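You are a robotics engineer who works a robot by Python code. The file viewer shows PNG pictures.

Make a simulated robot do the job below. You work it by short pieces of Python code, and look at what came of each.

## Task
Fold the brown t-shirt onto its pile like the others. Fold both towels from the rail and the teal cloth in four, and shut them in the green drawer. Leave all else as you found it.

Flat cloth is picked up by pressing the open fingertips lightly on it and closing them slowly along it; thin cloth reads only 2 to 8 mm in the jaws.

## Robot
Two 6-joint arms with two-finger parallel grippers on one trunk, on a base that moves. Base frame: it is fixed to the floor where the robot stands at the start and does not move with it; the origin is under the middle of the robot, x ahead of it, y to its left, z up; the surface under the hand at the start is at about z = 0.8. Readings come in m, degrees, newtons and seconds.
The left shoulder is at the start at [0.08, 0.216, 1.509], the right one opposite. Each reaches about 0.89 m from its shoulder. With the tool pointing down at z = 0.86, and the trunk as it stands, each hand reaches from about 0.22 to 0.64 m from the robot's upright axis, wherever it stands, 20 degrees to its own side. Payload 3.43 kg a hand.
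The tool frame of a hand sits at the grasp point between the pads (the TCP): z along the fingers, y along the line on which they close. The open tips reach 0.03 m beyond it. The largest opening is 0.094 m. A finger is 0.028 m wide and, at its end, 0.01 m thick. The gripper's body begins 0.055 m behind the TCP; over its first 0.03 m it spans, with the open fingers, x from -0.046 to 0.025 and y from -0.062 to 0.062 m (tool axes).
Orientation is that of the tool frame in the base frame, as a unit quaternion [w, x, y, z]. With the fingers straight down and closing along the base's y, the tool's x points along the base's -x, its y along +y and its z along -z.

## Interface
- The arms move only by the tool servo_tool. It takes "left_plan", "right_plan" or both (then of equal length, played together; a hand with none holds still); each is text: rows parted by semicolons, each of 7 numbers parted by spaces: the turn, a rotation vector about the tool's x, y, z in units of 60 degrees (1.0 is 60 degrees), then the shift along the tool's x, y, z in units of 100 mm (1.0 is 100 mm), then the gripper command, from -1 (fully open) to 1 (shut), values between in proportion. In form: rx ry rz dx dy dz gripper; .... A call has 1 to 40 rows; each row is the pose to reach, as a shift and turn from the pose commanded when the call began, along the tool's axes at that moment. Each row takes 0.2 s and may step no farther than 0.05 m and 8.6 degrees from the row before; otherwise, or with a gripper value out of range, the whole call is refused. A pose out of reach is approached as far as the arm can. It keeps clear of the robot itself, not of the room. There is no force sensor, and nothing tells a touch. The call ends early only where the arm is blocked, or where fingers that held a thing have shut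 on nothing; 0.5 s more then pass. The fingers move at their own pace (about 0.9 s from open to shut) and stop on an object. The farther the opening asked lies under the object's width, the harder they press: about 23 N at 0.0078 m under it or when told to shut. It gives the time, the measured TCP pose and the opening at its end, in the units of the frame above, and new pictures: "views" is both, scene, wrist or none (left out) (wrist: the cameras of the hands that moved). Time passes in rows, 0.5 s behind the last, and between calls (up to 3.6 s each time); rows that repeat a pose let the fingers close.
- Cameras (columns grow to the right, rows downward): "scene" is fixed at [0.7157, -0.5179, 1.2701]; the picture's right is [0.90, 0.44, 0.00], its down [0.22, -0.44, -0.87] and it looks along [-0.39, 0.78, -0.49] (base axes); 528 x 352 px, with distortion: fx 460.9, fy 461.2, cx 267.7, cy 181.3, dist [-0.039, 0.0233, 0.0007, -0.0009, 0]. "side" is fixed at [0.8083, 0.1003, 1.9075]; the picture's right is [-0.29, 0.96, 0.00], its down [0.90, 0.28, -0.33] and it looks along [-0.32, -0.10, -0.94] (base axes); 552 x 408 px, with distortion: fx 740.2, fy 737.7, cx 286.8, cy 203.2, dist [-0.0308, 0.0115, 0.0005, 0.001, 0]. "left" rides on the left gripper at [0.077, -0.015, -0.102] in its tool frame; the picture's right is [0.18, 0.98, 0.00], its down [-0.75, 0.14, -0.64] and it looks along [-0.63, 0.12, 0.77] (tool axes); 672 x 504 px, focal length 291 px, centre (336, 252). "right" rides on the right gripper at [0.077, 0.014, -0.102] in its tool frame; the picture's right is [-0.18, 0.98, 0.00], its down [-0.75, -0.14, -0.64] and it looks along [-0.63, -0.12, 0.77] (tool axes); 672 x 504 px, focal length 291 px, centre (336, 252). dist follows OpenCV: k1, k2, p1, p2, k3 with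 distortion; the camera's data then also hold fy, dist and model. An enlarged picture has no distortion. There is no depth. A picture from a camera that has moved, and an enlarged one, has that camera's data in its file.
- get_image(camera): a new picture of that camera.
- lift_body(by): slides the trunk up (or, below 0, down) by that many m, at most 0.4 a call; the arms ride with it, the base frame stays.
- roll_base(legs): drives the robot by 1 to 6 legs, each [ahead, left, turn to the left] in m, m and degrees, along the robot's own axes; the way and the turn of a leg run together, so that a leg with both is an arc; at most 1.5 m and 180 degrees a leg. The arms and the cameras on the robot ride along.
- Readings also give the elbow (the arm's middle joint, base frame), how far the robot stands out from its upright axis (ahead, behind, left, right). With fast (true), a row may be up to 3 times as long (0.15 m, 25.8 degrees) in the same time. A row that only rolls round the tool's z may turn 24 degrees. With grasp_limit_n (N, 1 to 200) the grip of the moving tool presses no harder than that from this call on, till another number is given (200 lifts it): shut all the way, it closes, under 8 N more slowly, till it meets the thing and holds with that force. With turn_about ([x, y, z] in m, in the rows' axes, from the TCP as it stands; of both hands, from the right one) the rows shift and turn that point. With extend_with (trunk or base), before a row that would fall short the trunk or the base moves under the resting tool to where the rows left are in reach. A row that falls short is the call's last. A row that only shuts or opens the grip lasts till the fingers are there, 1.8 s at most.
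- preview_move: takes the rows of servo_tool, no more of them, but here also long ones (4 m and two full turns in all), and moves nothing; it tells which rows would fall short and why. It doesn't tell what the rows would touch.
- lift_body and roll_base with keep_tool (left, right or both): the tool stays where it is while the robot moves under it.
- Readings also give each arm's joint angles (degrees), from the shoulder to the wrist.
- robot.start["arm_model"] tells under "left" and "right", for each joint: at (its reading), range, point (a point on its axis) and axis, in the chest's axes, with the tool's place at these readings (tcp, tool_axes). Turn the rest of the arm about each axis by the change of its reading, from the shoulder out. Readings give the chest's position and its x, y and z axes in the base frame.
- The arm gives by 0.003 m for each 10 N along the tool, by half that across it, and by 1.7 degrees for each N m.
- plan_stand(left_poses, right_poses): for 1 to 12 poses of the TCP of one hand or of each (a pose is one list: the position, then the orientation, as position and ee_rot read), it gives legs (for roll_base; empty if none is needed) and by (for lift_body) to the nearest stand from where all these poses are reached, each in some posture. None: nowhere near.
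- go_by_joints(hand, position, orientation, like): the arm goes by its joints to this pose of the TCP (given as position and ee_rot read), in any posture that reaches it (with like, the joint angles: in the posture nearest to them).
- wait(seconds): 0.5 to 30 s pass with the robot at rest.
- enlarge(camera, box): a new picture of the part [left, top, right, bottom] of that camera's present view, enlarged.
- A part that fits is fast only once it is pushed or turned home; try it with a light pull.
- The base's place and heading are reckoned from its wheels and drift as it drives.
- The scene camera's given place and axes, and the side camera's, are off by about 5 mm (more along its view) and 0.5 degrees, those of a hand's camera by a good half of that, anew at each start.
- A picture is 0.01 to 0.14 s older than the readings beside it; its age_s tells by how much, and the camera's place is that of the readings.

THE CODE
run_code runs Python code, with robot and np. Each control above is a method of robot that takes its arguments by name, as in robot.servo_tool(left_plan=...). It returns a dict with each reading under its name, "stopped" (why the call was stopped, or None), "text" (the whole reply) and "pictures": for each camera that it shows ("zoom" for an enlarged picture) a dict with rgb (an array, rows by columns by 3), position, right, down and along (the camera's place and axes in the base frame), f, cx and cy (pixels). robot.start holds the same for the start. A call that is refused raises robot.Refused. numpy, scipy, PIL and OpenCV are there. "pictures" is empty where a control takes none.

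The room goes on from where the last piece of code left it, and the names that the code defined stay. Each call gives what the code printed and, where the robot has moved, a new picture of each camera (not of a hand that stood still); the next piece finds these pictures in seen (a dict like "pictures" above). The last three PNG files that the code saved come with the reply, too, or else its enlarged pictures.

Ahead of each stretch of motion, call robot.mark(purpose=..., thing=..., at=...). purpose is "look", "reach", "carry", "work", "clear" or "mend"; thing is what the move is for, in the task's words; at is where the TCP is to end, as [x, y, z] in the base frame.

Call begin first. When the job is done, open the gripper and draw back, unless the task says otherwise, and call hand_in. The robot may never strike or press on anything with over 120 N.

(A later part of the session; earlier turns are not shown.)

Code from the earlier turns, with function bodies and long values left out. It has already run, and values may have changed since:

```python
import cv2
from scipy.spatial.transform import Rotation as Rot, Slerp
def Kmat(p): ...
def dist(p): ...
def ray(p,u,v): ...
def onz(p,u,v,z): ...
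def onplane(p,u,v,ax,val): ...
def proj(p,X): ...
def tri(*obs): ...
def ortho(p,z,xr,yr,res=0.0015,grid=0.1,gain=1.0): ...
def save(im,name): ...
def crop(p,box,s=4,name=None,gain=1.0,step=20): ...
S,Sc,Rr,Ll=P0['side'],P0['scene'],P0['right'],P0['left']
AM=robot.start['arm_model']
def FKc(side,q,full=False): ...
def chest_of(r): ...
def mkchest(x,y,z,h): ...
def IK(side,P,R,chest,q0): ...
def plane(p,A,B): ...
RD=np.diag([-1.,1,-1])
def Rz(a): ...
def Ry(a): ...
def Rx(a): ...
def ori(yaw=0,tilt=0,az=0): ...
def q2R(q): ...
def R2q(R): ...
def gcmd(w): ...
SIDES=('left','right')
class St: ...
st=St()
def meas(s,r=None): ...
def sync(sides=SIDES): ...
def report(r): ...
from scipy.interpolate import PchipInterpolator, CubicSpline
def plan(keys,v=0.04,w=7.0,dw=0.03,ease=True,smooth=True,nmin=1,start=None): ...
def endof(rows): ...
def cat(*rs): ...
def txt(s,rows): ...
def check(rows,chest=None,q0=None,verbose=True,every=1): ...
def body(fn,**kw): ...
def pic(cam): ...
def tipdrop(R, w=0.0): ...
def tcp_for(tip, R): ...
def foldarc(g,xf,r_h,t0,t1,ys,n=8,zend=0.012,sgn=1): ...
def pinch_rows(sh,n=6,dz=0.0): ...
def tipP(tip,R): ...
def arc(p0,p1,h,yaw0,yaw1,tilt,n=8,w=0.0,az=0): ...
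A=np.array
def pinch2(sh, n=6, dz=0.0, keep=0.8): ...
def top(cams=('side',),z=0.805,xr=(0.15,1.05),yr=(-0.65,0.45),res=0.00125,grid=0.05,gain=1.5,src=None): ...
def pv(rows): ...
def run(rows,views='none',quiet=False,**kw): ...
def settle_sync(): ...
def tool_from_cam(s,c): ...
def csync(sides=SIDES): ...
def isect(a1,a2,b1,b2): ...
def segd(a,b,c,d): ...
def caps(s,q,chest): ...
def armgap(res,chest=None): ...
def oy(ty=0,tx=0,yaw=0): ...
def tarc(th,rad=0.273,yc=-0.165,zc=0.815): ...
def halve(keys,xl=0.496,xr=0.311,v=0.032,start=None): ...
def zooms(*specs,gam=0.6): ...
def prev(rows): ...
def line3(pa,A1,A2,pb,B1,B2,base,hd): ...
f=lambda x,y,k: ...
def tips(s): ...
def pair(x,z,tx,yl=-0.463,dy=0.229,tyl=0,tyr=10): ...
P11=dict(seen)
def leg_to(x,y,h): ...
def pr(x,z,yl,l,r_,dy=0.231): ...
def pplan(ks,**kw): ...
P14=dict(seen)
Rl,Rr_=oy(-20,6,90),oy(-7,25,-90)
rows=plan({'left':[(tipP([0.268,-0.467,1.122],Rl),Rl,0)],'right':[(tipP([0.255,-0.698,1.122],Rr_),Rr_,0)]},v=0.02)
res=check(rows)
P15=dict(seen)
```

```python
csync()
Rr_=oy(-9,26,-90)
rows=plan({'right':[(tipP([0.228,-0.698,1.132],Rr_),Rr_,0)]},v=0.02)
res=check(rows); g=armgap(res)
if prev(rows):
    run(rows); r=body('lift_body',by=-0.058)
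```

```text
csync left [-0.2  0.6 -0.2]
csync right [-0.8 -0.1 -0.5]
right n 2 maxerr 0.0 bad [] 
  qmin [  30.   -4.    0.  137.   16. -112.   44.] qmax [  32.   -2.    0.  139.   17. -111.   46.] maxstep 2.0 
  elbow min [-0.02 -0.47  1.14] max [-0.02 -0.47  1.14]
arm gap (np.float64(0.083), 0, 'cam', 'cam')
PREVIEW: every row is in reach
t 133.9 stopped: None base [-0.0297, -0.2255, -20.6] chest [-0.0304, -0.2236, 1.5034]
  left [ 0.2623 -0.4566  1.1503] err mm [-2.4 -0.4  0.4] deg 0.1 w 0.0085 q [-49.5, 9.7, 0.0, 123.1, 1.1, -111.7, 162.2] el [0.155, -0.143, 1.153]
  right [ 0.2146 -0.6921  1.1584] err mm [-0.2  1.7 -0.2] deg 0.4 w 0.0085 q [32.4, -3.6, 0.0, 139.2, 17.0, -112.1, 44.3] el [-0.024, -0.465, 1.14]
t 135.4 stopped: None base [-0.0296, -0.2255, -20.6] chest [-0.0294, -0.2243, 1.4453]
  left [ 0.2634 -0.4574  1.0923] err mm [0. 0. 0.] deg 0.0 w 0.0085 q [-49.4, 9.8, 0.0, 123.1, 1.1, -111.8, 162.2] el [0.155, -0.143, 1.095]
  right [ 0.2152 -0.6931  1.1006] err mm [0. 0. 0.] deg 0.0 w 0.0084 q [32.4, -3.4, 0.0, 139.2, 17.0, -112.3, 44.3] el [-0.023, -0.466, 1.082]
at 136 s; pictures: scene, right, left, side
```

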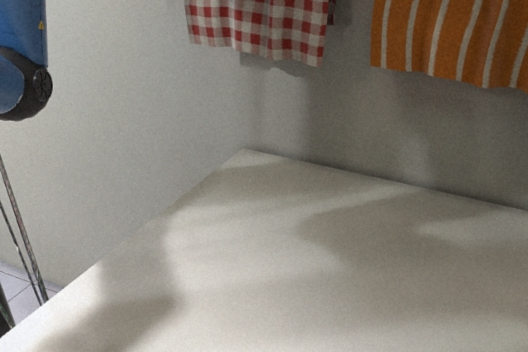

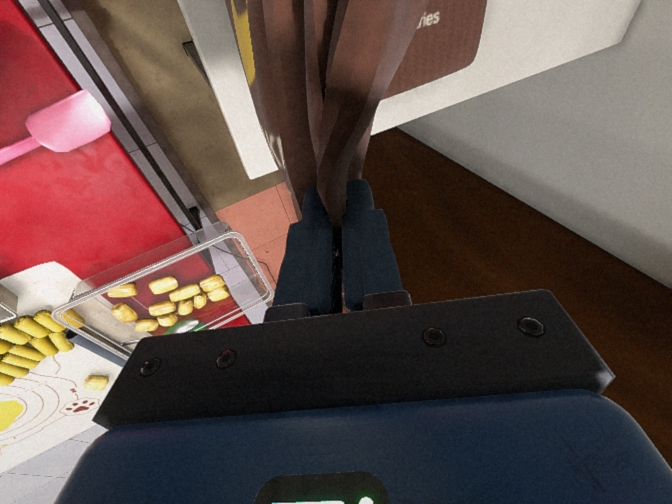

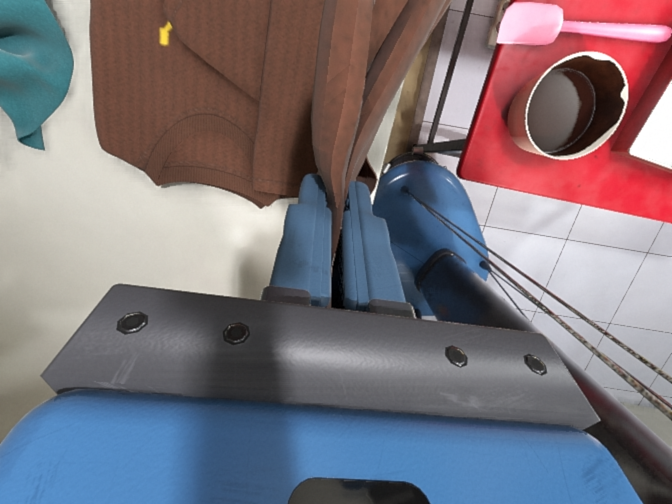

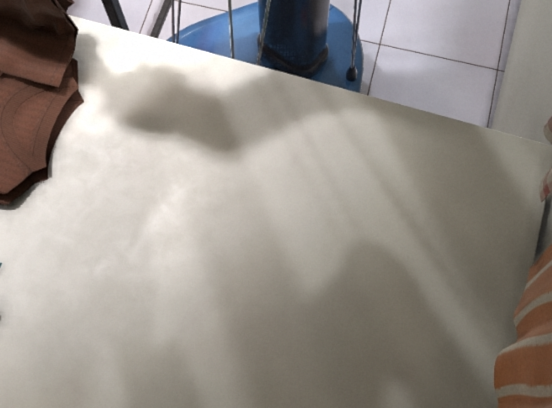

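```python
P16=dict(seen); csync()
print('flap corner',tri((P16['side'],61,88),(P16['left'],253,190)))
for uv in [(253,190),(259,100),(271,0),(166,25)]: print(uv,onz(P16['left'],*uv,0.845))
save(ortho(P16['left'],0.84,(0.15,0.7),(-0.85,-0.3),res=0.001,grid=0.05,gain=1.2),'o1.png')
a,=zooms(('side',[0,0,130,120]),gam=0.7)
```

```text
csync left [ 1.4  0.7 -0.1]
csync right [ 0.4 -0.9  0.6]
flap corner (array([ 0.3692, -0.4219,  0.8445]), [0.0039, 0.0039])
(253, 190) [ 0.3718 -0.4247  0.845 ]
(259, 100) [ 0.3772 -0.5276  0.845 ]
(271, 0) [ 0.3766 -0.6232  0.845 ]
(166, 25) [ 0.4849 -0.5789  0.845 ]
at 136 s; pictures: o1.png, z0.png
```

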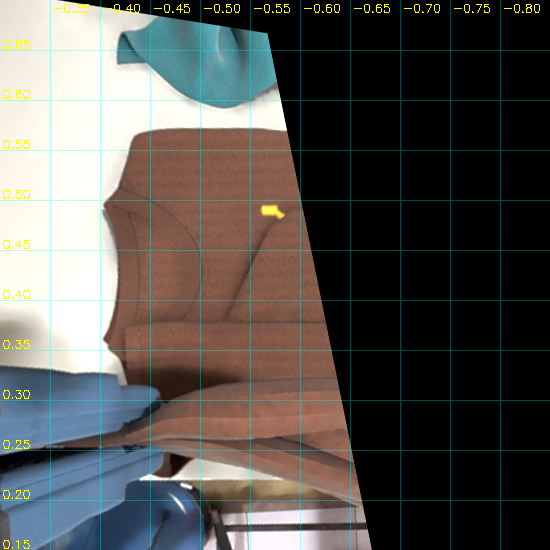

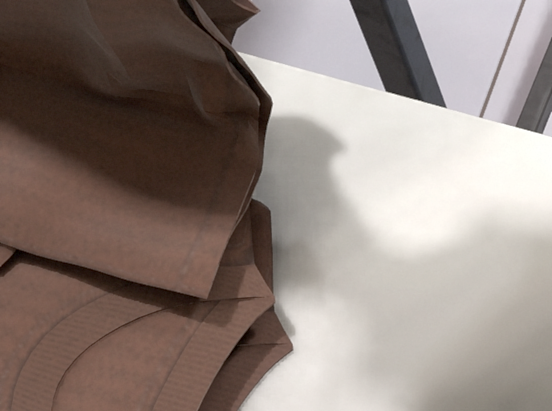

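```python
KL=[];KR=[]
for xl,xr,z,l,r_ in [(0.36,0.345,1.055,(-14,12),(-4,22)),(0.44,0.435,1.0,(-8,9),(0,14)),(0.495,0.494,0.93,(-3,4),(5,7)),(0.512,0.512,0.876,(0,3),(8,6))]:
    Rl,Rr_=oy(*l,90),oy(*r_,-90)
    KL.append((tipP([xl,-0.467,z],Rl),Rl,0)); KR.append((tipP([xr,-0.697,z],Rr_),Rr_,0))
rows=plan({'left':KL,'right':KR},v=0.028)
res=check(rows); g=armgap(res)
if prev(rows) and g>0.015: r=run(rows)
```

```text
left n 15 maxerr 0.0 bad [] 
  qmin [ -48.   11.    0.   47.   -4. -112.  138.] qmax [-27.  37.   0. 122.   1. -82. 161.] maxstep 9.0 
  elbow min [ 0.16 -0.24  1.1 ] max [ 0.29 -0.15  1.18]
right n 15 maxerr 0.0 bad [] 
  qmin [   7.   -2.    0.   28.    7. -112.   46.] qmax [ 30.  47.   0. 137.  16. -73.  63.] maxstep 12.0 
  elbow min [-0.01 -0.59  1.08] max [ 0.23 -0.48  1.23]
arm gap (np.float64(0.037), 12, 'cam', 'cam')
PREVIEW: every row is in reach
t 139.6 stopped: None base [-0.0296, -0.2255, -20.6] chest [-0.0294, -0.2239, 1.4453]
  left [ 0.5096 -0.4677  0.9062] err mm [-0.8 -0.7  0.2] deg 0.5 w 0.0085 q [-27.1, 37.0, 0.0, 47.5, -2.5, -82.1, 138.3] el [0.288, -0.235, 1.178]
  right [ 0.5089 -0.6996  0.9054] err mm [ 0.   1.6 -0.1] deg 0.7 w 0.0084 q [6.8, 45.8, 0.0, 30.4, 9.8, -74.3, 60.1] el [0.221, -0.587, 1.22]
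at 140 s; pictures: scene, right, left, side
```

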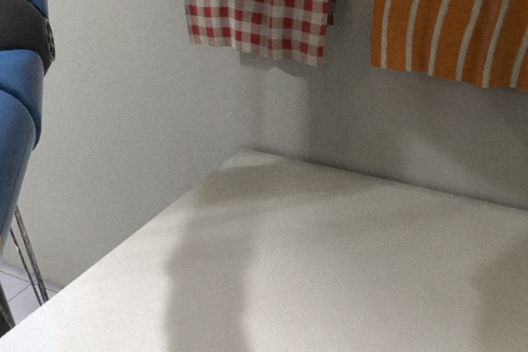

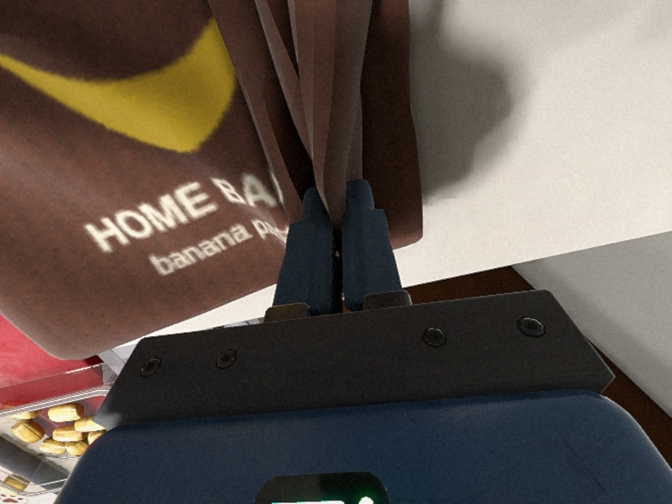

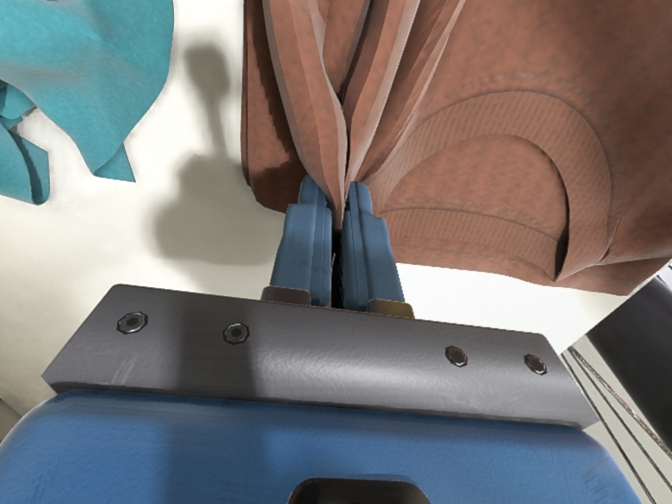

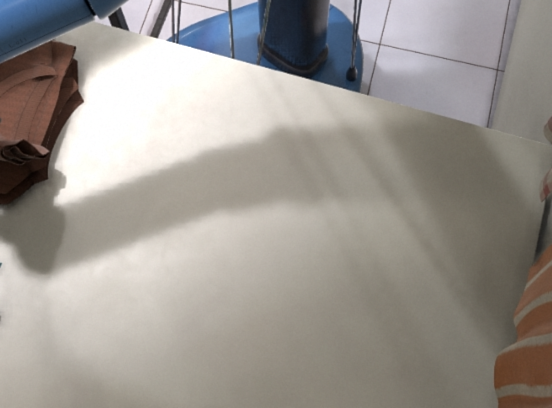

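```python
P17=dict(seen)
a,=zooms(('side',[0,20,130,220]),gam=0.7)
print('collar near pt',tri((P17['side'],60,77),(P17['left'],556,280)))
print('near neck corner',tri((P17['side'],76,48),(P17['left'],628,295)))
im1=ortho(P17['left'],0.855,(0.2,0.65),(-0.85,-0.35),res=0.001,grid=0.05,gain=1.1)
im2=ortho(P17['right'],0.855,(0.2,0.65),(-0.85,-0.35),res=0.001,grid=0.05,gain=1.3)
save(np.hstack([im1,im2]),'o1.png')
```

```text
collar near pt (array([ 0.3491, -0.4267,  0.8513]), [0.0023, 0.0023])
near neck corner (array([ 0.2905, -0.4241,  0.8501]), [0.0028, 0.0028])
at 140 s; pictures: z0.png, o1.png
```

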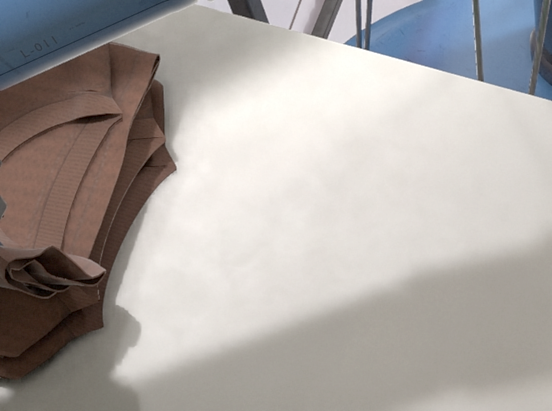

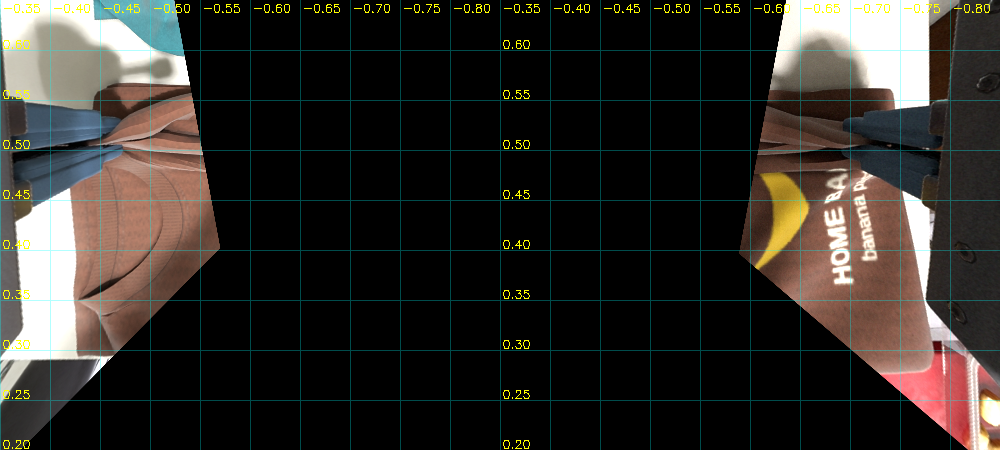

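```python
csync()
KL=[];KR=[]
for x,z,l,r_,w in [(0.526,0.874,(0,5),(6,9),0.034),(0.575,0.872,(0,14),(0,22),0.034),(0.585,0.915,(0,14),(0,18),0.04)]:
    Rl,Rr_=oy(*l,90),oy(*r_,-90)
    KL.append((tipP([x,-0.467,z],Rl),Rl,w)); KR.append((tipP([x,-0.697,z],Rr_),Rr_,w))
r1=plan({'left':KL,'right':KR},v=0.02,dw=0.014,ease=(True,False))
Rl,Rr_=oy(0,10,60),oy(0,14,-40)
r2=plan({'left':[(A([0.50,-0.25,1.02]),Rl,0.04)],'right':[(A([0.40,-0.62,1.06]),Rr_,0.04)]},v=0.045,start=endof(r1),ease=(False,True))
rows=cat(r1,r2); res=check(rows); g=armgap(res)
if prev(rows) and g>0.015:
    robot.mark(purpose='clear',thing='brown t-shirt',at=[0.40,-0.62,1.06])
    r=run(rows)
```

```text
csync left [ 0.6 -0.3  0.4]
csync right [-0.1 -0.1 -0.2]
left n 16 maxerr 0.0 bad [] 
  qmin [ -27.   10.    0.   36.  -11. -111.   88.] qmax [ -9.  43.   0. 109.  -3. -69. 139.] maxstep 14.0 
  elbow min [ 0.21 -0.25  1.1 ] max [ 0.31 -0.1   1.21]
right n 16 maxerr 0.0 bad [] 
  qmin [   3.   16.    0.   27.    6. -112.   19.] qmax [  7.  47.   0. 109.  11. -55.  64.] maxstep 18.0 
  elbow min [ 0.09 -0.59  1.11] max [ 0.23 -0.51  1.22]
arm gap (np.float64(0.017), 7, 'cam', 'cam')
PREVIEW: every row is in reach
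t 143.9 stopped: None base [-0.0297, -0.2255, -20.6] chest [-0.0292, -0.2242, 1.4453]
  left [ 0.4997 -0.2501  1.0189] err mm [-0.3 -0.1 -1.1] deg 0.6 w 0.0384 q [-9.1, 10.6, 0.0, 109.2, -5.1, -111.4, 87.7] el [0.211, -0.102, 1.096]
  right [ 0.4001 -0.6203  1.0601] err mm [ 0.1 -0.3  0.1] deg 0.6 w 0.0385 q [2.9, 16.1, 0.0, 109.0, 6.7, -112.1, 19.2] el [0.092, -0.509, 1.107]
at 144 s; pictures: scene, right, left, side
```

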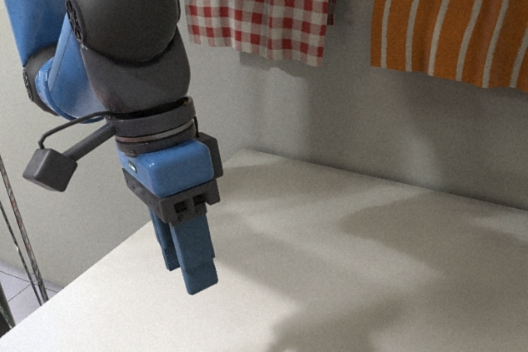

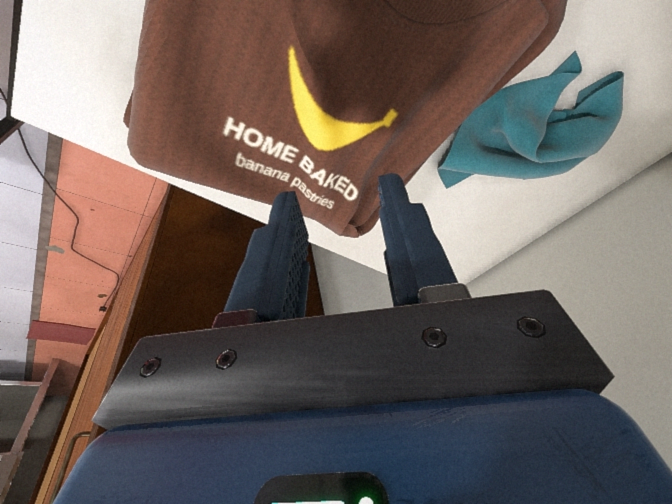

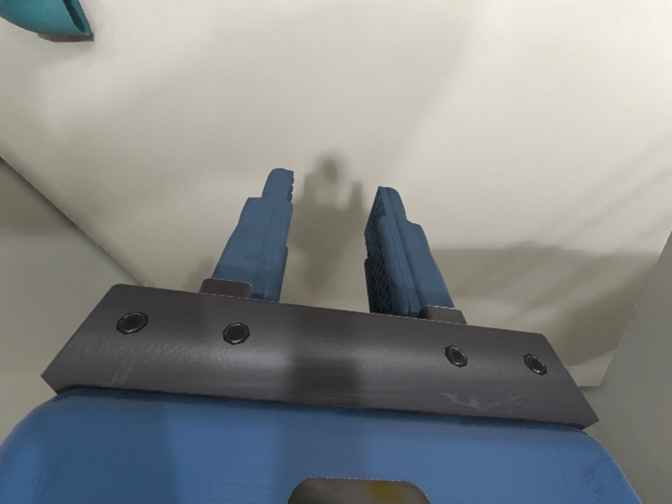

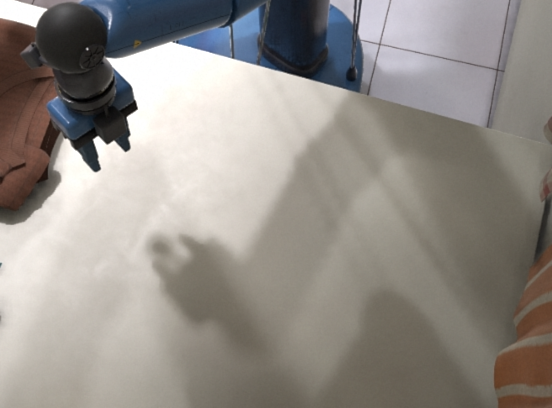

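```python
P18=dict(seen)
save(ortho(P18['right'],0.86,(0.2,0.9),(-0.9,-0.3),res=0.001,grid=0.05,gain=1.2),'o1.png')
a,b=zooms(('side',[0,10,130,230]),('right',[420,30,650,205]),gam=0.8)
```

```text
at 144 s; pictures: o1.png, z0.png, z1.png
```

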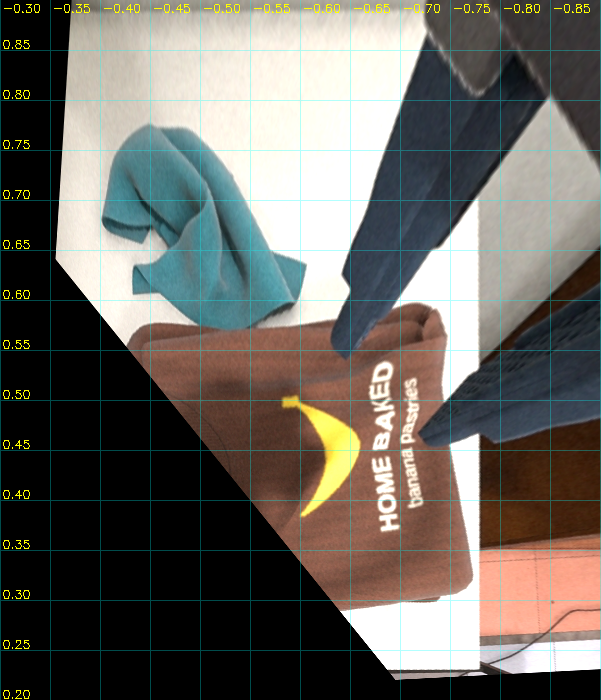

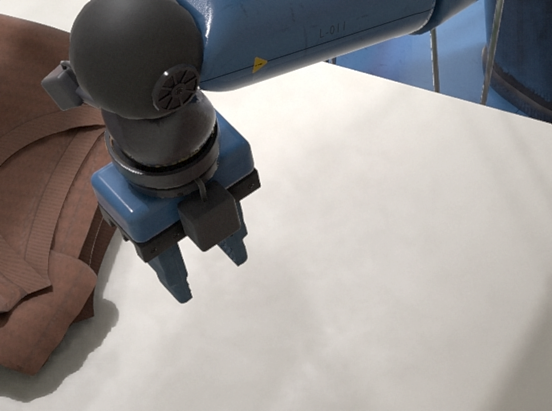

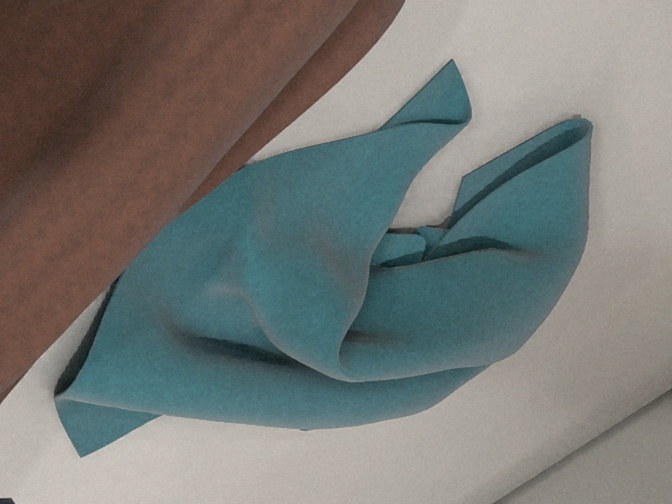

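```python
a,=zooms(('scene',[170,0,400,110]),gam=0.7)
print('orange far corner',onplane(P11['left'],78,229,1,0.31),onplane(P11['left'],78,229,1,0.33))
def oz(az,el,roll=0):
    # fingers toward azimuth az, elevation el; closing axis in the upright plane; camera on the hand's left for roll 0
    return Rz(az-90)@Rx(90+el)@Rz(-roll)@RD if False else Rz(az-90)@Rx(90+el)@Rz(roll)@RD
print(oz(90,30))
def moved(s,ch):
    c,C=chest_of(st.last); P,R=st.cmd[s]; return ch[0]+ch[1]@C.T@(P-c),ch[1]@C.T@R
ch=mkchest(-0.03,-0.15,1.375,20)
stt={s:(*moved(s,ch),0.04) for s in SIDES}; print(stt['left'][0],stt['right'][0])
Rl,Rr_=oz(85,30),oz(70,30)
rows=plan({'left':[(A([0.16,0.16,1.0]),Rl,0.06),(A([0.135,0.30,1.055]),Rl,0.06)],'right':[(A([0.38,0.14,1.0]),Rr_,0.06),(A([0.41,0.30,1.055]),Rr_,0.06)]},start=stt,v=0.045,w=8)
res=check(rows,ch); armgap(res,ch)
```

```text
orange far corner [0.8076 0.31   1.0491] [0.8355 0.33   1.0371]
[[-1.     0.     0.   ]
 [ 0.    -0.5    0.866]
 [ 0.     0.866  0.5  ]]
[0.387  0.1771 0.9499] [ 0.5538 -0.168   0.99  ]
left n 24 maxerr 71.7 bad [1, 2, 3, 4, 5, 6, 7, 8, 9, 10, 11, 12, 13, 14, 15, 16, 17, 18, 19] 
  qmin [ -46.  -30.    0.   95. -124. -115.    4.] qmax [ -4.  10.   0. 110.  -8. -77.  86.] maxstep 14.0 
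  elbow min [-0.18  0.04  1.01] max [0.07 0.13 1.04]
right n 24 maxerr 21.6 bad [19, 20, 21, 22, 23] 
  qmin [ -41.  -18.    0.   45.    9. -111.  -74.] qmax [  8.  30.   0. 127. 164. -32.  25.] maxstep 18.0 
  elbow min [ 0.05 -0.36  1.01] max [ 0.24 -0.14  1.08]
arm gap (np.float64(-0.006), 15, 'fore', 'cam')
at 144 s; pictures: z0.png
```

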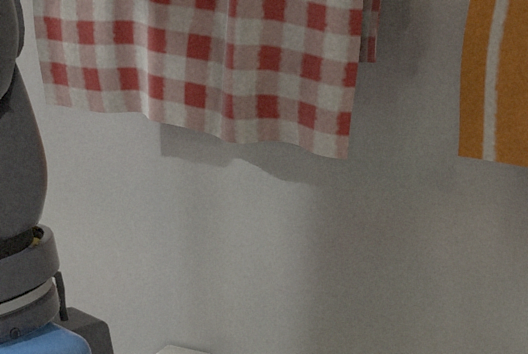

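```python
print(onplane(Sc,189,44,1,0.305),onplane(Sc,321,68,1,0.305))
def allIK(s,P,R,ch,n=40,seed=0):
    rng=np.random.default_rng(seed); rg=np.array(AM[s]['range']); sol=[]
    for i in range(n):
        q0=rg[:,0]+(rg[:,1]-rg[:,0])*rng.random(7); q0[0]*=0.5; q0[1]=rng.uniform(-30,50); q0[3]=rng.uniform(40,130)
        q,e=IK(s,P,R,ch,q0)
        if e<0.5 and not any(np.abs(q-x).max()<2 for x in sol): sol.append(q)
    return sol
def FKw(s,q,ch):
    P,R=FKc(s,q); return ch[0]+ch[1]@P,Rot.from_matrix(ch[1]@R).as_matrix()
def jplan(goals,ch=None,q0=None,w0=None,v=0.045,w=8.0,dq=14,ease=(True,True)):
    """goals: side -> ([q,...], width)"""
    ch=ch or chest_of(st.last); uu=np.linspace(0,1,300); D={}; cost=np.zeros(299)
    for s,(qs,wd) in goals.items():
        qa=np.array([(q0 or {}).get(s,st.last[s+'_joint angles'])]+list(qs),float)
        f=PchipInterpolator(np.linspace(0,1,len(qa)),qa) if len(qa)>2 else (lambda u,qa=qa: qa[0]+np.outer(np.atleast_1d(u),qa[1]-qa[0]))
        Q=f(uu); F=[FKw(s,q,ch) for q in Q]; P=np.array([x[0] for x in F]); RR=Rot.from_matrix(np.array([x[1] for x in F]))
        cost=np.maximum.reduce([cost,np.linalg.norm(np.diff(P,axis=0),axis=1)/v,np.degrees((RR[:-1].inv()*RR[1:]).magnitude())/w,np.abs(np.diff(Q,axis=0)).max(1)/dq])
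        D[s]=(f,(w0 or st.w)[s],wd)
    C=np.r_[0,np.cumsum(cost+1e-9)]; L=C[-1]; N=int(np.ceil(L+0.5*ease[0]+0.7*ease[1])); sp=np.ones(N)
    if N>=3:
        if ease[0]: sp[0]=0.5
        if ease[1]: sp[-1]=0.45; sp[-2]=0.85
    us=np.interp(np.cumsum(sp)/sp.sum()*L,C,uu); rows={}; res={}
    for s,(f,a,b) in D.items():
        Q=f(us); rows[s]=[(*FKw(s,q,ch),a+(b-a)*u) for q,u in zip(Q,us)]; res[s]=(Q,np.zeros(N),None)
    return rows,res
for s,P,R in [('left',[0.135,0.30,1.055],oz(85,30)),('left',[0.135,0.30,1.055],oz(60,30)),('left',[0.135,0.30,1.055],oz(60,30,180)),('right',[0.41,0.30,1.055],oz(70,30)),('right',[0.41,0.30,1.055],oz(70,30,180))]:
    print(s,[q.round() for q in allIK(s,P,R,ch,n=16)])
print(st.last['left_joint angles'],st.last['right_joint angles'])
```

```text
[0.1223 0.305  1.0491] [0.4229 0.305  1.0334]
left [array([  -4.,  -30.,    0.,  110.,   56.,   77., -160.]), array([  -4.,  -30.,    0.,  110., -124.,  -77.,   20.])]
left [array([  22.,  -39.,    0.,  114.,   22.,   48., -114.]), array([  22.,  -39.,    0.,  114., -158.,  -48.,   66.])]
left [array([ 21., -39.,   0., 114.,  22.,  48.,  66.]), array([  22.,  -39.,    0.,  114., -158.,  -48., -114.])]
right [array([-43.,  32.,   0.,  40.,  -8.,  49.,  98.])]
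right [array([-43.,  32.,   0.,  40.,  -8.,  49., -82.])]
[-9.1, 10.6, 0.0, 109.2, -5.1, -111.4, 87.7] [2.9, 16.1, 0.0, 109.0, 6.7, -112.1, 19.2]
at 144 s; pictures: none, as the robot has not moved
```

```python
ch=mkchest(-0.03,-0.15,1.365,20)
Rl,Rr_=oz(88,28),oz(92,28)
for s,P,R in [('right',[0.41,0.30,1.05],Rr_),('right',[0.41,0.17,1.01],Rr_),('left',[0.135,0.17,1.02],Rl)]:
    print(s,[q.round() for q in allIK(s,P,R,ch,n=20)])
ql,_=IK('left',[0.137,0.17,1.02],Rl,ch,[-20,-30,0,110,-120,-77,20]); qr,_=IK('right',[0.41,0.17,1.01],Rr_,ch,[-30,15,0,60,130,-60,-60]); print(ql,qr)
rows,res=jplan({'left':([ql],0.06),'right':([qr],0.06)},ch)
armgap(res,ch)
for s in rows: print(s,[tuple(x[0].round(2)) for x in rows[s][::3]].__repr__().replace('np.float64',''))
def extents(res,ch=None):
    ch=ch or chest_of(st.last)
    for s in res:
        zmin=9;ymax=-9
        for q in res[s][0]:
            for n,a,b,r_ in caps(s,q,ch):
                for p in (a,b):
                    if p[0]+r_>0.2: zmin=min(zmin,p[2]-r_)
                    ymax=max(ymax,p[1]+r_)
        print(s,'lowest over table %.3f'%zmin,'most left %.3f'%ymax)
extents(res,ch)
```

```text
right [array([-36.,  38.,   0.,  31., -37.,  60., 129.]), array([-36.,  38.,   0.,  31., 143., -60., -51.])]
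right [array([-27.,  16.,   0.,  60., -46.,  61., 142.]), array([-27.,  16.,   0.,  60., 134., -61., -38.])]
left []
[ -45.7086  -25.7035    0.      104.8093 -116.3374 -115.       -1.3467] [-26.5636  15.7051   0.      60.3161 133.9016 -60.7975 -37.6341]
arm gap (np.float64(0.062), 12, 'fore', 'cam')
left [((0.38), (0.18), (0.93)), ((0.34), (0.19), (0.91)), ((0.29), (0.2), (0.9)), ((0.25), (0.21), (0.91)), ((0.21), (0.22), (0.93)), ((0.18), (0.21), (0.97)), ((0.16), (0.19), (1.01))]
right [((0.55), (-0.15), (0.98)), ((0.52), (-0.07), (0.96)), ((0.48), (0.01), (0.96)), ((0.43), (0.08), (0.98)), ((0.4), (0.12), (1.0)), ((0.39), (0.15), (1.02)), ((0.4), (0.17), (1.02))]
left lowest over table 0.857 most left 0.259
right lowest over table 0.867 most left 0.213
at 144 s; pictures: none, as the robot has not moved
```

```python
def leg_to(x,y,h):
    c,C=chest_of(st.last); h0=np.degrees(np.arctan2(C[1,0],C[0,0])); dh=h-h0
    d=Rz(-h0-dh/2)@A([x-c[0],y-c[1],0]); k=1 if abs(dh)<1e-3 else np.radians(dh/2)/np.sin(np.radians(dh/2))
    return [float(d[0]*k),float(d[1]*k),float(dh)]
robot.mark(purpose='reach',thing='red checked towel on the rail',at=[0.41,0.30,1.05])
L=leg_to(-0.03,-0.15,20); print(L)
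r=body('roll_base',legs=[L]); r=body('lift_body',by=-0.08)
ch=chest_of(st.last)
ql,e1=IK('left',[0.135,0.20,1.02],oz(72,26),ch,[-20,-30,0,110,-120,-77,20]); qr,e2=IK('right',[0.41,0.18,1.01],oz(92,28),ch,[-30,15,0,60,130,-60,-60]); print(ql,e1,qr,e2)
rows,res=jplan({'left':([ql],0.06),'right':([qr],0.06)},ch); armgap(res); extents(res); ok=prev(rows)
```

```text
[-0.0014232469951139532, 0.07579147098182355, 40.91615931930844]
t 146.4 stopped: None base [-0.0333, -0.15, 19.4] chest [-0.0302, -0.1494, 1.4453]
  left [0.3892 0.1736 1.0195] err mm [0. 0. 0.] deg 0.0 w 0.0384 q [-9.2, 10.6, 0.0, 109.3, -5.1, -111.5, 87.8] el [0.074, 0.1, 1.096]
  right [ 0.5534 -0.1726  1.0602] err mm [0. 0. 0.] deg 0.0 w 0.0385 q [2.9, 16.1, 0.0, 109.0, 6.7, -112.2, 19.2] el [0.247, -0.286, 1.107]
t 147.9 stopped: None base [-0.0333, -0.1498, 19.4] chest [-0.0306, -0.1484, 1.3655]
  left [0.3889 0.1744 0.9401] err mm [0. 0. 0.] deg 0.0 w 0.0384 q [-9.2, 10.6, 0.0, 109.3, -5.1, -111.6, 87.8] el [0.074, 0.1, 1.016]
  right [ 0.5529 -0.1717  0.9811] err mm [0. 0. 0.] deg 0.0 w 0.0385 q [2.9, 16.1, 0.0, 109.1, 6.7, -112.3, 19.3] el [0.247, -0.286, 1.028]
[ -47.7233  -35.0126    0.      110.105  -113.3875 -105.4679    9.3197] 2.8416283519990323e-13 [-27.7107  17.4735   0.      57.6478 134.6726 -60.9762 -38.891 ] 4.371016507642647e-13
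arm gap (np.float64(0.096), 11, 'wrist', 'cam')
left lowest over table 0.849 most left 0.266
right lowest over table 0.867 most left 0.223
PREVIEW: every row is in reach
at 148 s; pictures: scene, right, left, side
```

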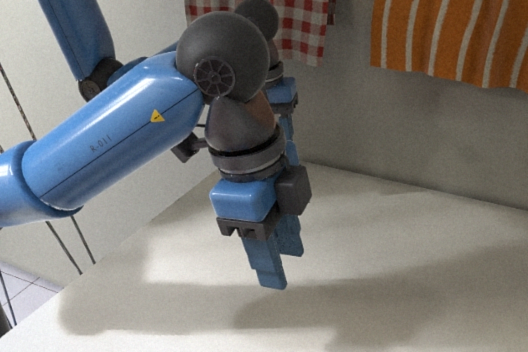

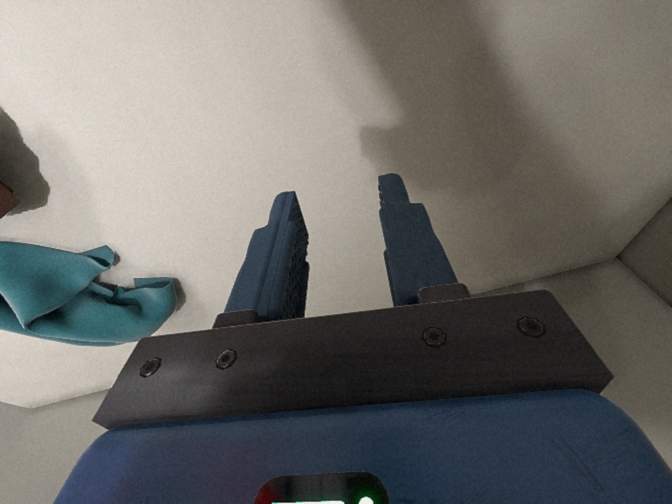

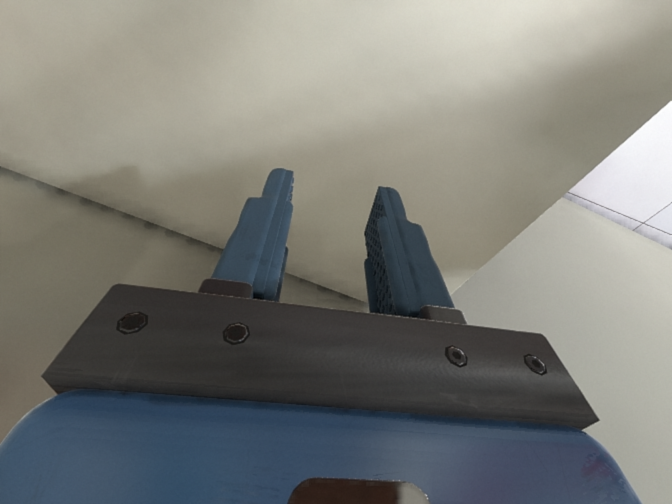

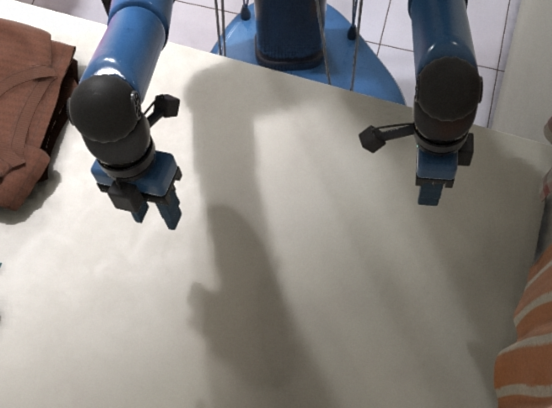

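```python
P19=dict(seen); csync()
r=run(rows)
```

```text
csync left [1.5 0.5 0.2]
csync right [ 0.  -0.   0.2]
t 153.5 stopped: None base [-0.0334, -0.1498, 19.4] chest [-0.0307, -0.1484, 1.3655]
  left [0.1332 0.1994 1.0192] err mm [-1.8 -0.6 -0.8] deg 0.4 w 0.0586 q [-48.6, -35.1, 0.0, 110.2, -112.9, -106.4, 9.2] el [-0.183, 0.168, 1.048]
  right [0.4101 0.1799 1.0098] err mm [ 0.1 -0.1 -0.2] deg 0.1 w 0.0605 q [-27.7, 17.4, 0.0, 57.7, 134.8, -60.9, -38.8] el [0.2139, -0.219, 1.031]
at 154 s; pictures: scene, right, left, side
```

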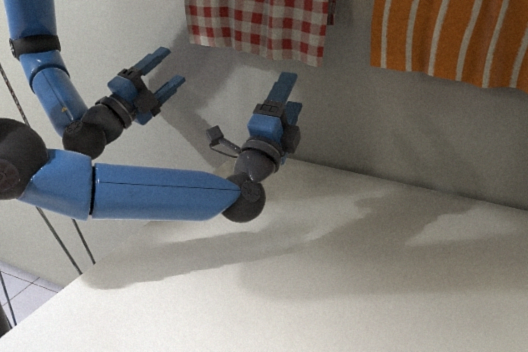

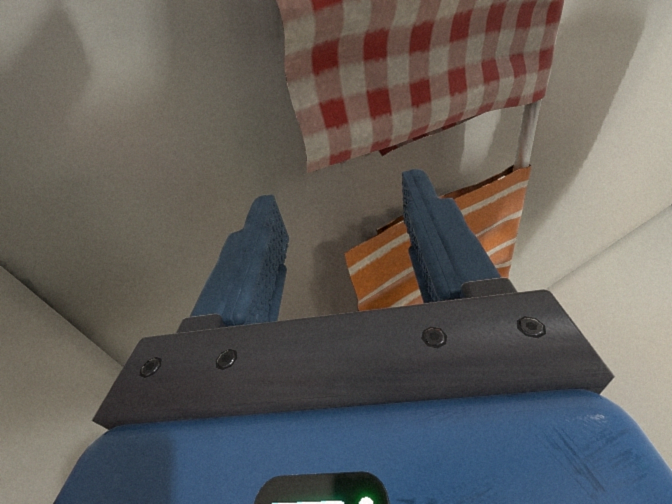

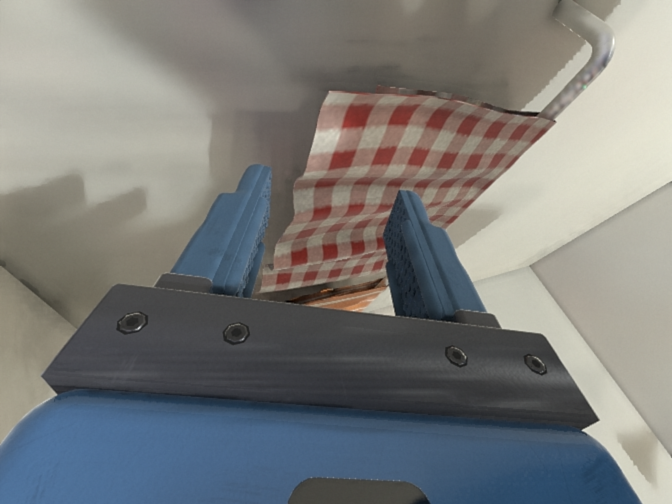

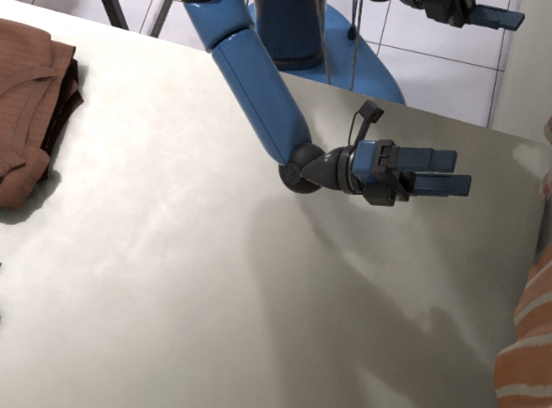

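```python
P20=dict(seen); L_,R_,Sc_,S_=P20['left'],P20['right'],P20['scene'],P20['side']
print('red near',tri((L_,329,91),(Sc_,189,44)))
print('red far',tri((R_,306,174),(L_,261,292)),tri((R_,306,174),(Sc_,321,68)))
print('red back far',tri((R_,381,154),(Sc_,334,26)))
print('orange near',tri((R_,345,254),(Sc_,371,66)))
for y in (0.30,0.31,0.32,0.33): print(y,'rail',onplane(R_,541,98,1,y),onplane(L_,553,120,1,y),onplane(R_,528,168,1,y),'or back',onplane(R_,377,231,1,y+0.02))
# drift check: finger tips in the fixed cameras
for cam in ('side','scene'):
    im=cv2.resize(P20[cam]['rgb'],None,fx=2,fy=2,interpolation=cv2.INTER_CUBIC)
    for s in SIDES:
        p,R=meas(s); w=st.last[s+'_width']
        C=A([[sx*0.014,sy*(w/2+0.005),0.03] for sy in(-1,1) for sx in(1,-1)])
        for u,v in proj(P20[cam],p+C@R.T): cv2.circle(im,(int(u*2+1),int(v*2+1)),2,(255,255,0),-1)
    save(im[:450,650:] if cam=='side' else im[:300,200:750],f'd_{cam}.png')
```

```text
red near (array([0.1258, 0.3002, 1.0504]), [0.0, 0.0])
red far (array([0.4274, 0.3041, 1.0418]), [0.0008, 0.0008]) (array([0.4251, 0.2951, 1.0381]), [0.0023, 0.0023])
red back far (array([0.44  , 0.3062, 1.115 ]), [0.0039, 0.0039])
orange near (array([0.5188, 0.2959, 1.054 ]), [0.0031, 0.0031])
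0.3 rail [0.4459 0.3    1.3262] [0.1312 0.3    1.3035] [0.529  0.3    1.3291] or back [0.5279 0.32   1.1101]
0.31 rail [0.4509 0.31   1.3422] [0.1373 0.31   1.3253] [0.5377 0.31   1.3452] or back [0.5359 0.33   1.1157]
0.32 rail [0.4559 0.32   1.3582] [0.1435 0.32   1.347 ] [0.5465 0.32   1.3613] or back [0.5439 0.34   1.1213]
0.33 rail [0.4609 0.33   1.3741] [0.1496 0.33   1.3688] [0.5553 0.33   1.3774] or back [0.5519 0.35   1.1269]
at 154 s; pictures: d_side.png, d_scene.png
```

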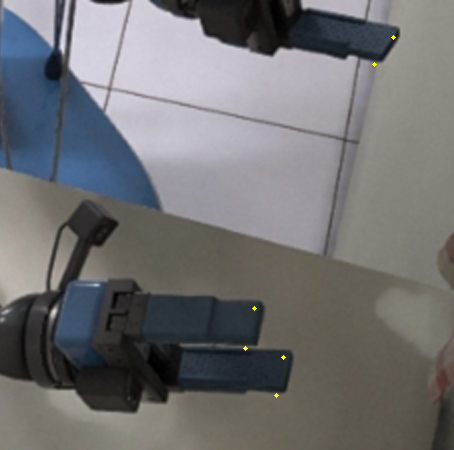

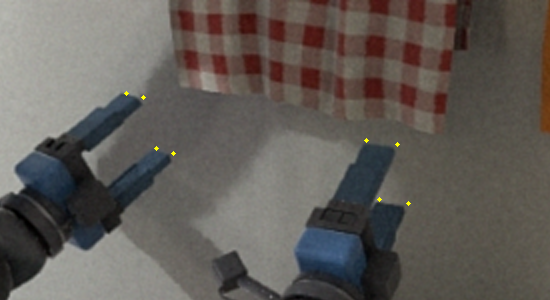

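```python
csync()
Rl,Rr_=oz(86,32),oz(92,32)
gl=A([0.145,0.293,1.050+0.012]); gr=A([0.408,0.294,1.042+0.012])
rows=plan({'left':[(gl-Rl[:,2]*0.05-[0,0,0.004],Rl,0.06),(gl,Rl,0.06)],'right':[(gr-Rr_[:,2]*0.05-[0,0,0.004],Rr_,0.06),(gr,Rr_,0.06)]},v=0.02,w=5)
res=check(rows); armgap(res); extents(res)
if prev(rows): r=run(rows)
```

```text
csync left [-1.6  0.3 -2.3]
csync right [ 0.3 -1.4  0.4]
left n 8 maxerr 0.0 bad [] 
  qmin [ -45.  -34.    0.  106. -125. -104.   10.] qmax [  -6.  -29.    0.  112. -114.  -79.   16.] maxstep 7.0 
  elbow min [-0.19  0.05  1.03] max [-0.17  0.16  1.05]
right n 8 maxerr 0.0 bad [] 
  qmin [-37.  19.   0.  23. 136. -69. -55.] qmax [-29.  41.   0.  55. 147. -61. -40.] maxstep 8.0 
  elbow min [ 0.22 -0.21  1.03] max [ 0.26 -0.1   1.12]
arm gap (np.float64(0.12), 7, 'wrist', 'cam')
left lowest over table 9.000 most left 0.335
right lowest over table 0.865 most left 0.336
PREVIEW: every row is in reach
t 155.7 stopped: None base [-0.0334, -0.1498, 19.4] chest [-0.0307, -0.1483, 1.3655]
  left [0.1444 0.2921 1.0639] err mm [-0.6 -0.9  1.9] deg 0.3 w 0.0586 q [-6.3, -29.5, 0.0, 112.1, -124.8, -79.7, 15.5] el [-0.17, 0.048, 1.032]
  right [0.4069 0.2952 1.0538] err mm [-1.1  1.2 -0.2] deg 0.3 w 0.0605 q [-36.8, 41.2, 0.0, 23.0, 147.4, -67.2, -55.5] el [0.264, -0.103, 1.117]
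at 156 s; pictures: scene, right, left, side
```

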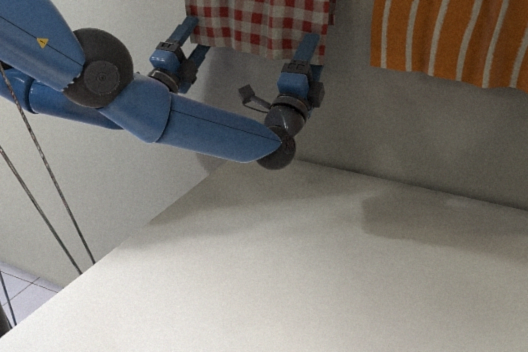

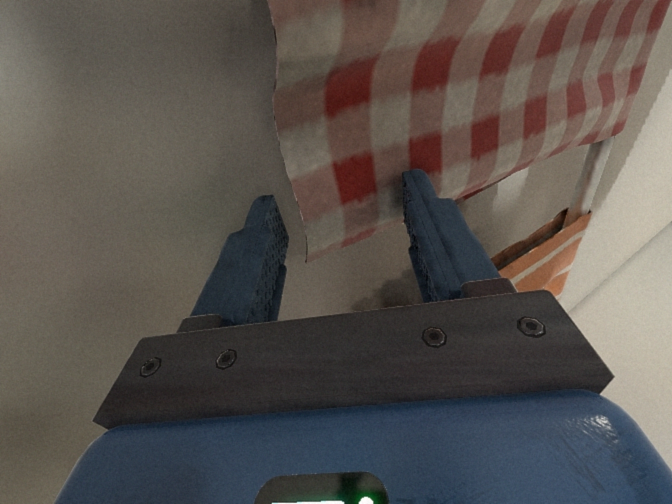

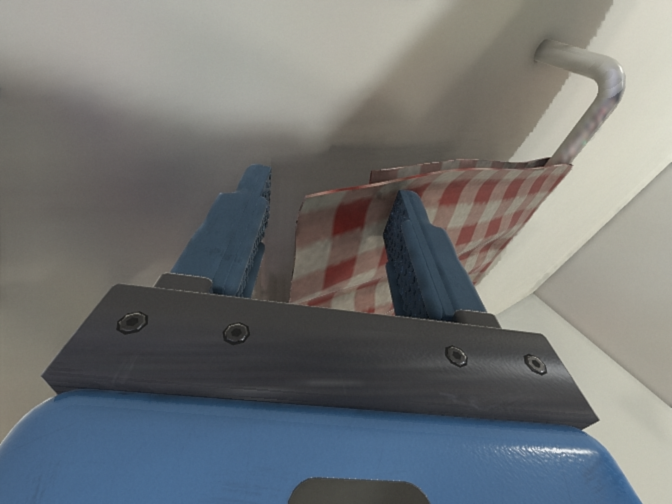

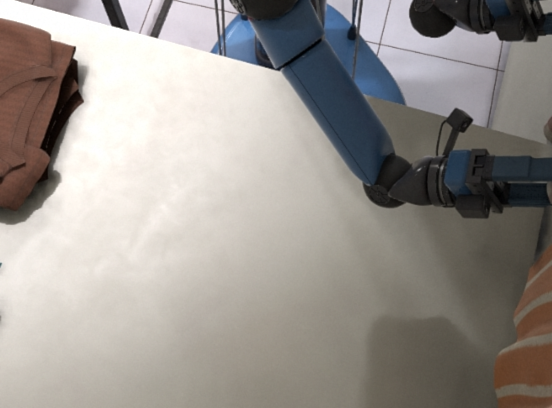

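```python
P21=dict(seen)
for s,o in [('left',[(P21['left'],303,197),(L_,329,91)]),('right',[(P21['right'],306,261),(R_,306,174)])]:
    X,e=tri(*o); p,R=meas(s); print(s,X,e,'tool frame',R.T@(X-p))
```

```text
left [0.1296 0.3066 1.0529] [0.001, 0.001] tool frame [ 0.0157 -0.0165  0.0055]
right [0.4384 0.3318 1.0494] [0.0015, 0.0015] tool frame [-0.0327 -0.0227  0.0276]
at 156 s; pictures: none, as the robot has not moved
```

```python
p,R=meas('right')
def ray_tool(pc,u,v,p,R,ax,val):
    o,d=ray(pc,u,v); o=R.T@(o-p); d=R.T@d; return o+d*(val-o[ax])/d[ax]
for x in (-0.016,-0.02,-0.024): print(x,ray_tool(P21['right'],306,261,p,R,0,x))
print(tri((P21['right'],306,261),(P21['scene'],322,66)))
a,=zooms(('scene',[260,10,350,80]))
```

```text
-0.016 [-0.016  -0.0182  0.0078]
-0.02 [-0.02   -0.0196  0.0125]
-0.024 [-0.024  -0.021   0.0172]
(array([0.4219, 0.3094, 1.0391]), [0.0031, 0.0031])
at 156 s; pictures: z0.png
```

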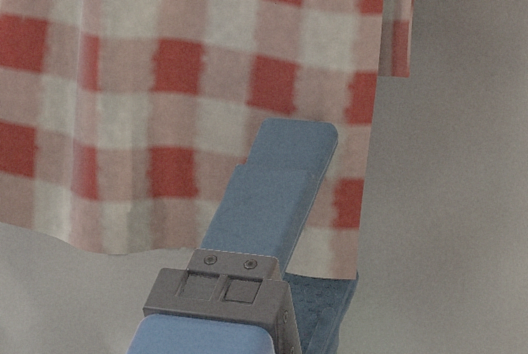

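```python
csync()
rows={s:[(st.cmd[s][0]+A([0,0.002,0.008])*min(1,i/4),st.cmd[s][1],0.06*max(0,1-i/4)) for i in range(1,6)] for s in SIDES}
r=run(rows)
```

```text
csync left [-0.4 -0.1  0.6]
csync right [-0.9 -0.1  0.4]
t 157.2 stopped: None base [-0.0334, -0.1498, 19.4] chest [-0.0307, -0.1483, 1.3655]
  left [0.1447 0.2943 1.0717] err mm [ 0.1 -0.6  1.1] deg 0.3 w 0.002 q [-5.6, -29.6, 0.0, 113.7, -124.7, -78.3, 14.8] el [-0.17, 0.046, 1.032]
  right [0.4072 0.2965 1.0615] err mm [ 0.1  0.6 -0.9] deg 0.1 w 0.002 q [-36.9, 39.1, 0.0, 28.6, 146.6, -64.2, -53.4] el [0.259, -0.11, 1.108]
at 157 s; pictures: scene, right, left, side
```

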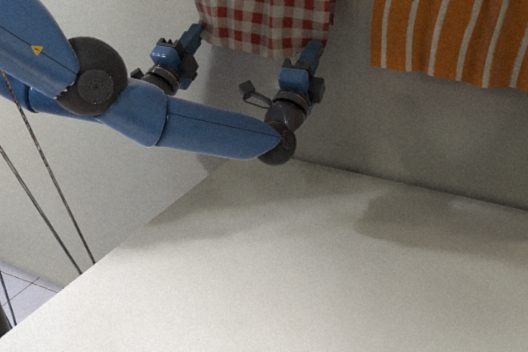

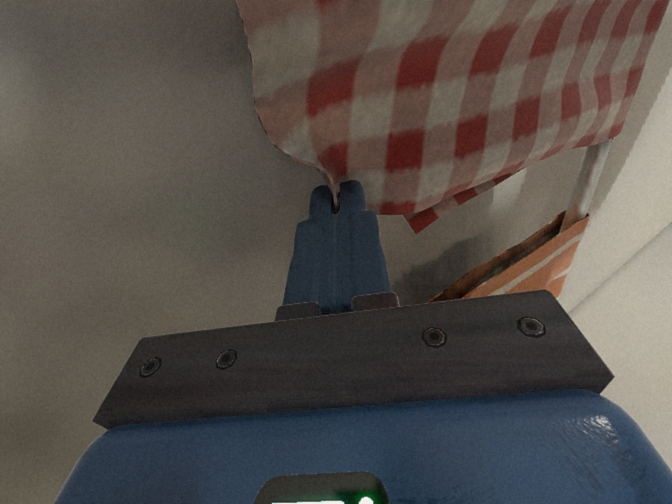

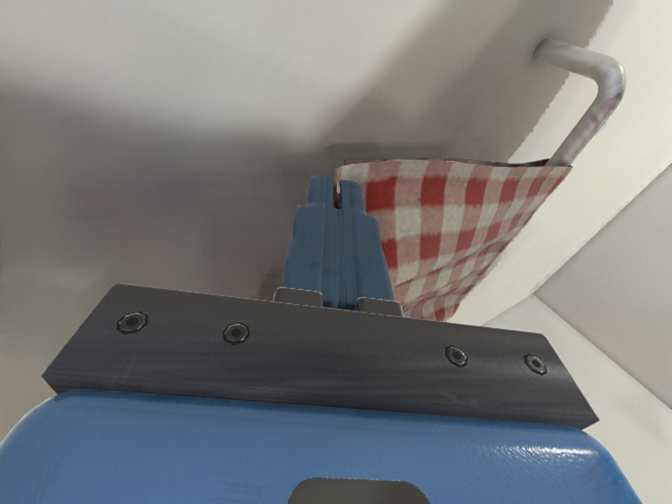

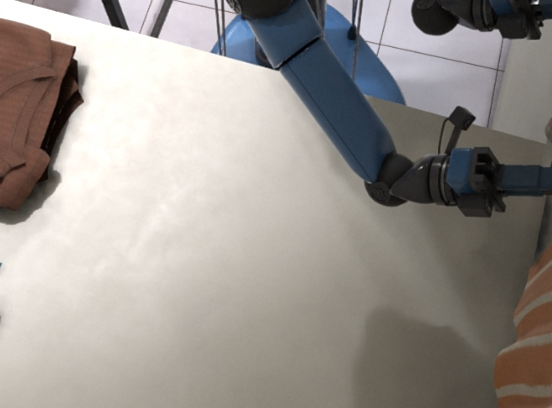

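```python
csync(); print(tips('left'),tips('right'),np.linalg.norm(tips('left')-tips('right')))
SEP=0.264
def pairpose(cx,cy,z,ang,azl,azr,el,sep=None,roll=(0,0),elr=None):
    # ang: direction the pair faces (0: ahead, 90: left wall)
    sep=sep or SEP; d=A([-np.sin(np.radians(ang)),np.cos(np.radians(ang)),0])*sep/2; c=A([cx,cy,z])
    Rl,Rr_=oz(azl,el,roll[0]),oz(azr,el if elr is None else elr,roll[1])
    return (tipP(c+d,Rl),Rl,0),(tipP(c-d,Rr_),Rr_,0)
PA=pplan([pairpose(0.29,0.245,1.085,84,76,86,24),pairpose(0.325,0.165,1.10,70,60,74,12)],v=0.03,w=6)
res=check(PA); armgap(res); ok=prev(PA)
c,C=chest_of(st.last); ch=(c+[0,0,0.135],C)
stt={s:(PA[s][-1][0]+[0,0,0.135],PA[s][-1][1],0) for s in SIDES}
PB=pplan([pairpose(0.42,0.0,1.29,48,35,48,-4),pairpose(0.545,-0.035,1.36,20,16,20,-16)],v=0.03,w=6,start=stt)
res2=check(PB,ch,q0={s:res[s][0][-1] for s in SIDES}); armgap(res2,ch)
```

```text
csync left [ 0.3  0.3 -0.3]
csync right [ 0.3 -0.5  0. ]
[0.1467 0.3205 1.0864] [0.4065 0.3208 1.0782] 0.25990245595985256
left n 9 maxerr 0.0 bad [] 
  qmin [ -51.  -37.    0.  115. -123.  -93.   -7.] qmax [  -9.  -31.    0.  133. -102.  -80.   13.] maxstep 8.0 
  elbow min [-0.2   0.05  1.04] max [-0.18  0.18  1.05]
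right n 9 maxerr 0.0 bad [] 
  qmin [-36.  -0.   0.  41.  89. -58. -49.] qmax [-20.  33.   0. 106. 144. -33.  10.] maxstep 15.0 
  elbow min [ 0.14 -0.3   1.  ] max [ 0.25 -0.14  1.08]
arm gap (np.float64(0.121), 0, 'body', 'cam')
PREVIEW: every row is in reach
left n 16 maxerr 0.0 bad [] 
  qmin [ -66.  -36.    0.  134. -102.  -94.  -78.] qmax [-30.  16.   0. 146. -25. -75.  -8.] maxstep 9.0 
  elbow min [-0.18  0.06  1.14] max [0.1  0.19 1.19]
right n 16 maxerr 0.0 bad [] 
  qmin [-19. -10.   0. 108.   1. -81.  13.] qmax [  6.  11.   0. 144.  86. -34.  89.] maxstep 8.0 
  elbow min [ 0.09 -0.34  1.14] max [ 0.22 -0.29  1.15]
arm gap (np.float64(0.119), 15, 'body', 'cam')
at 158 s; pictures: scene, side
```

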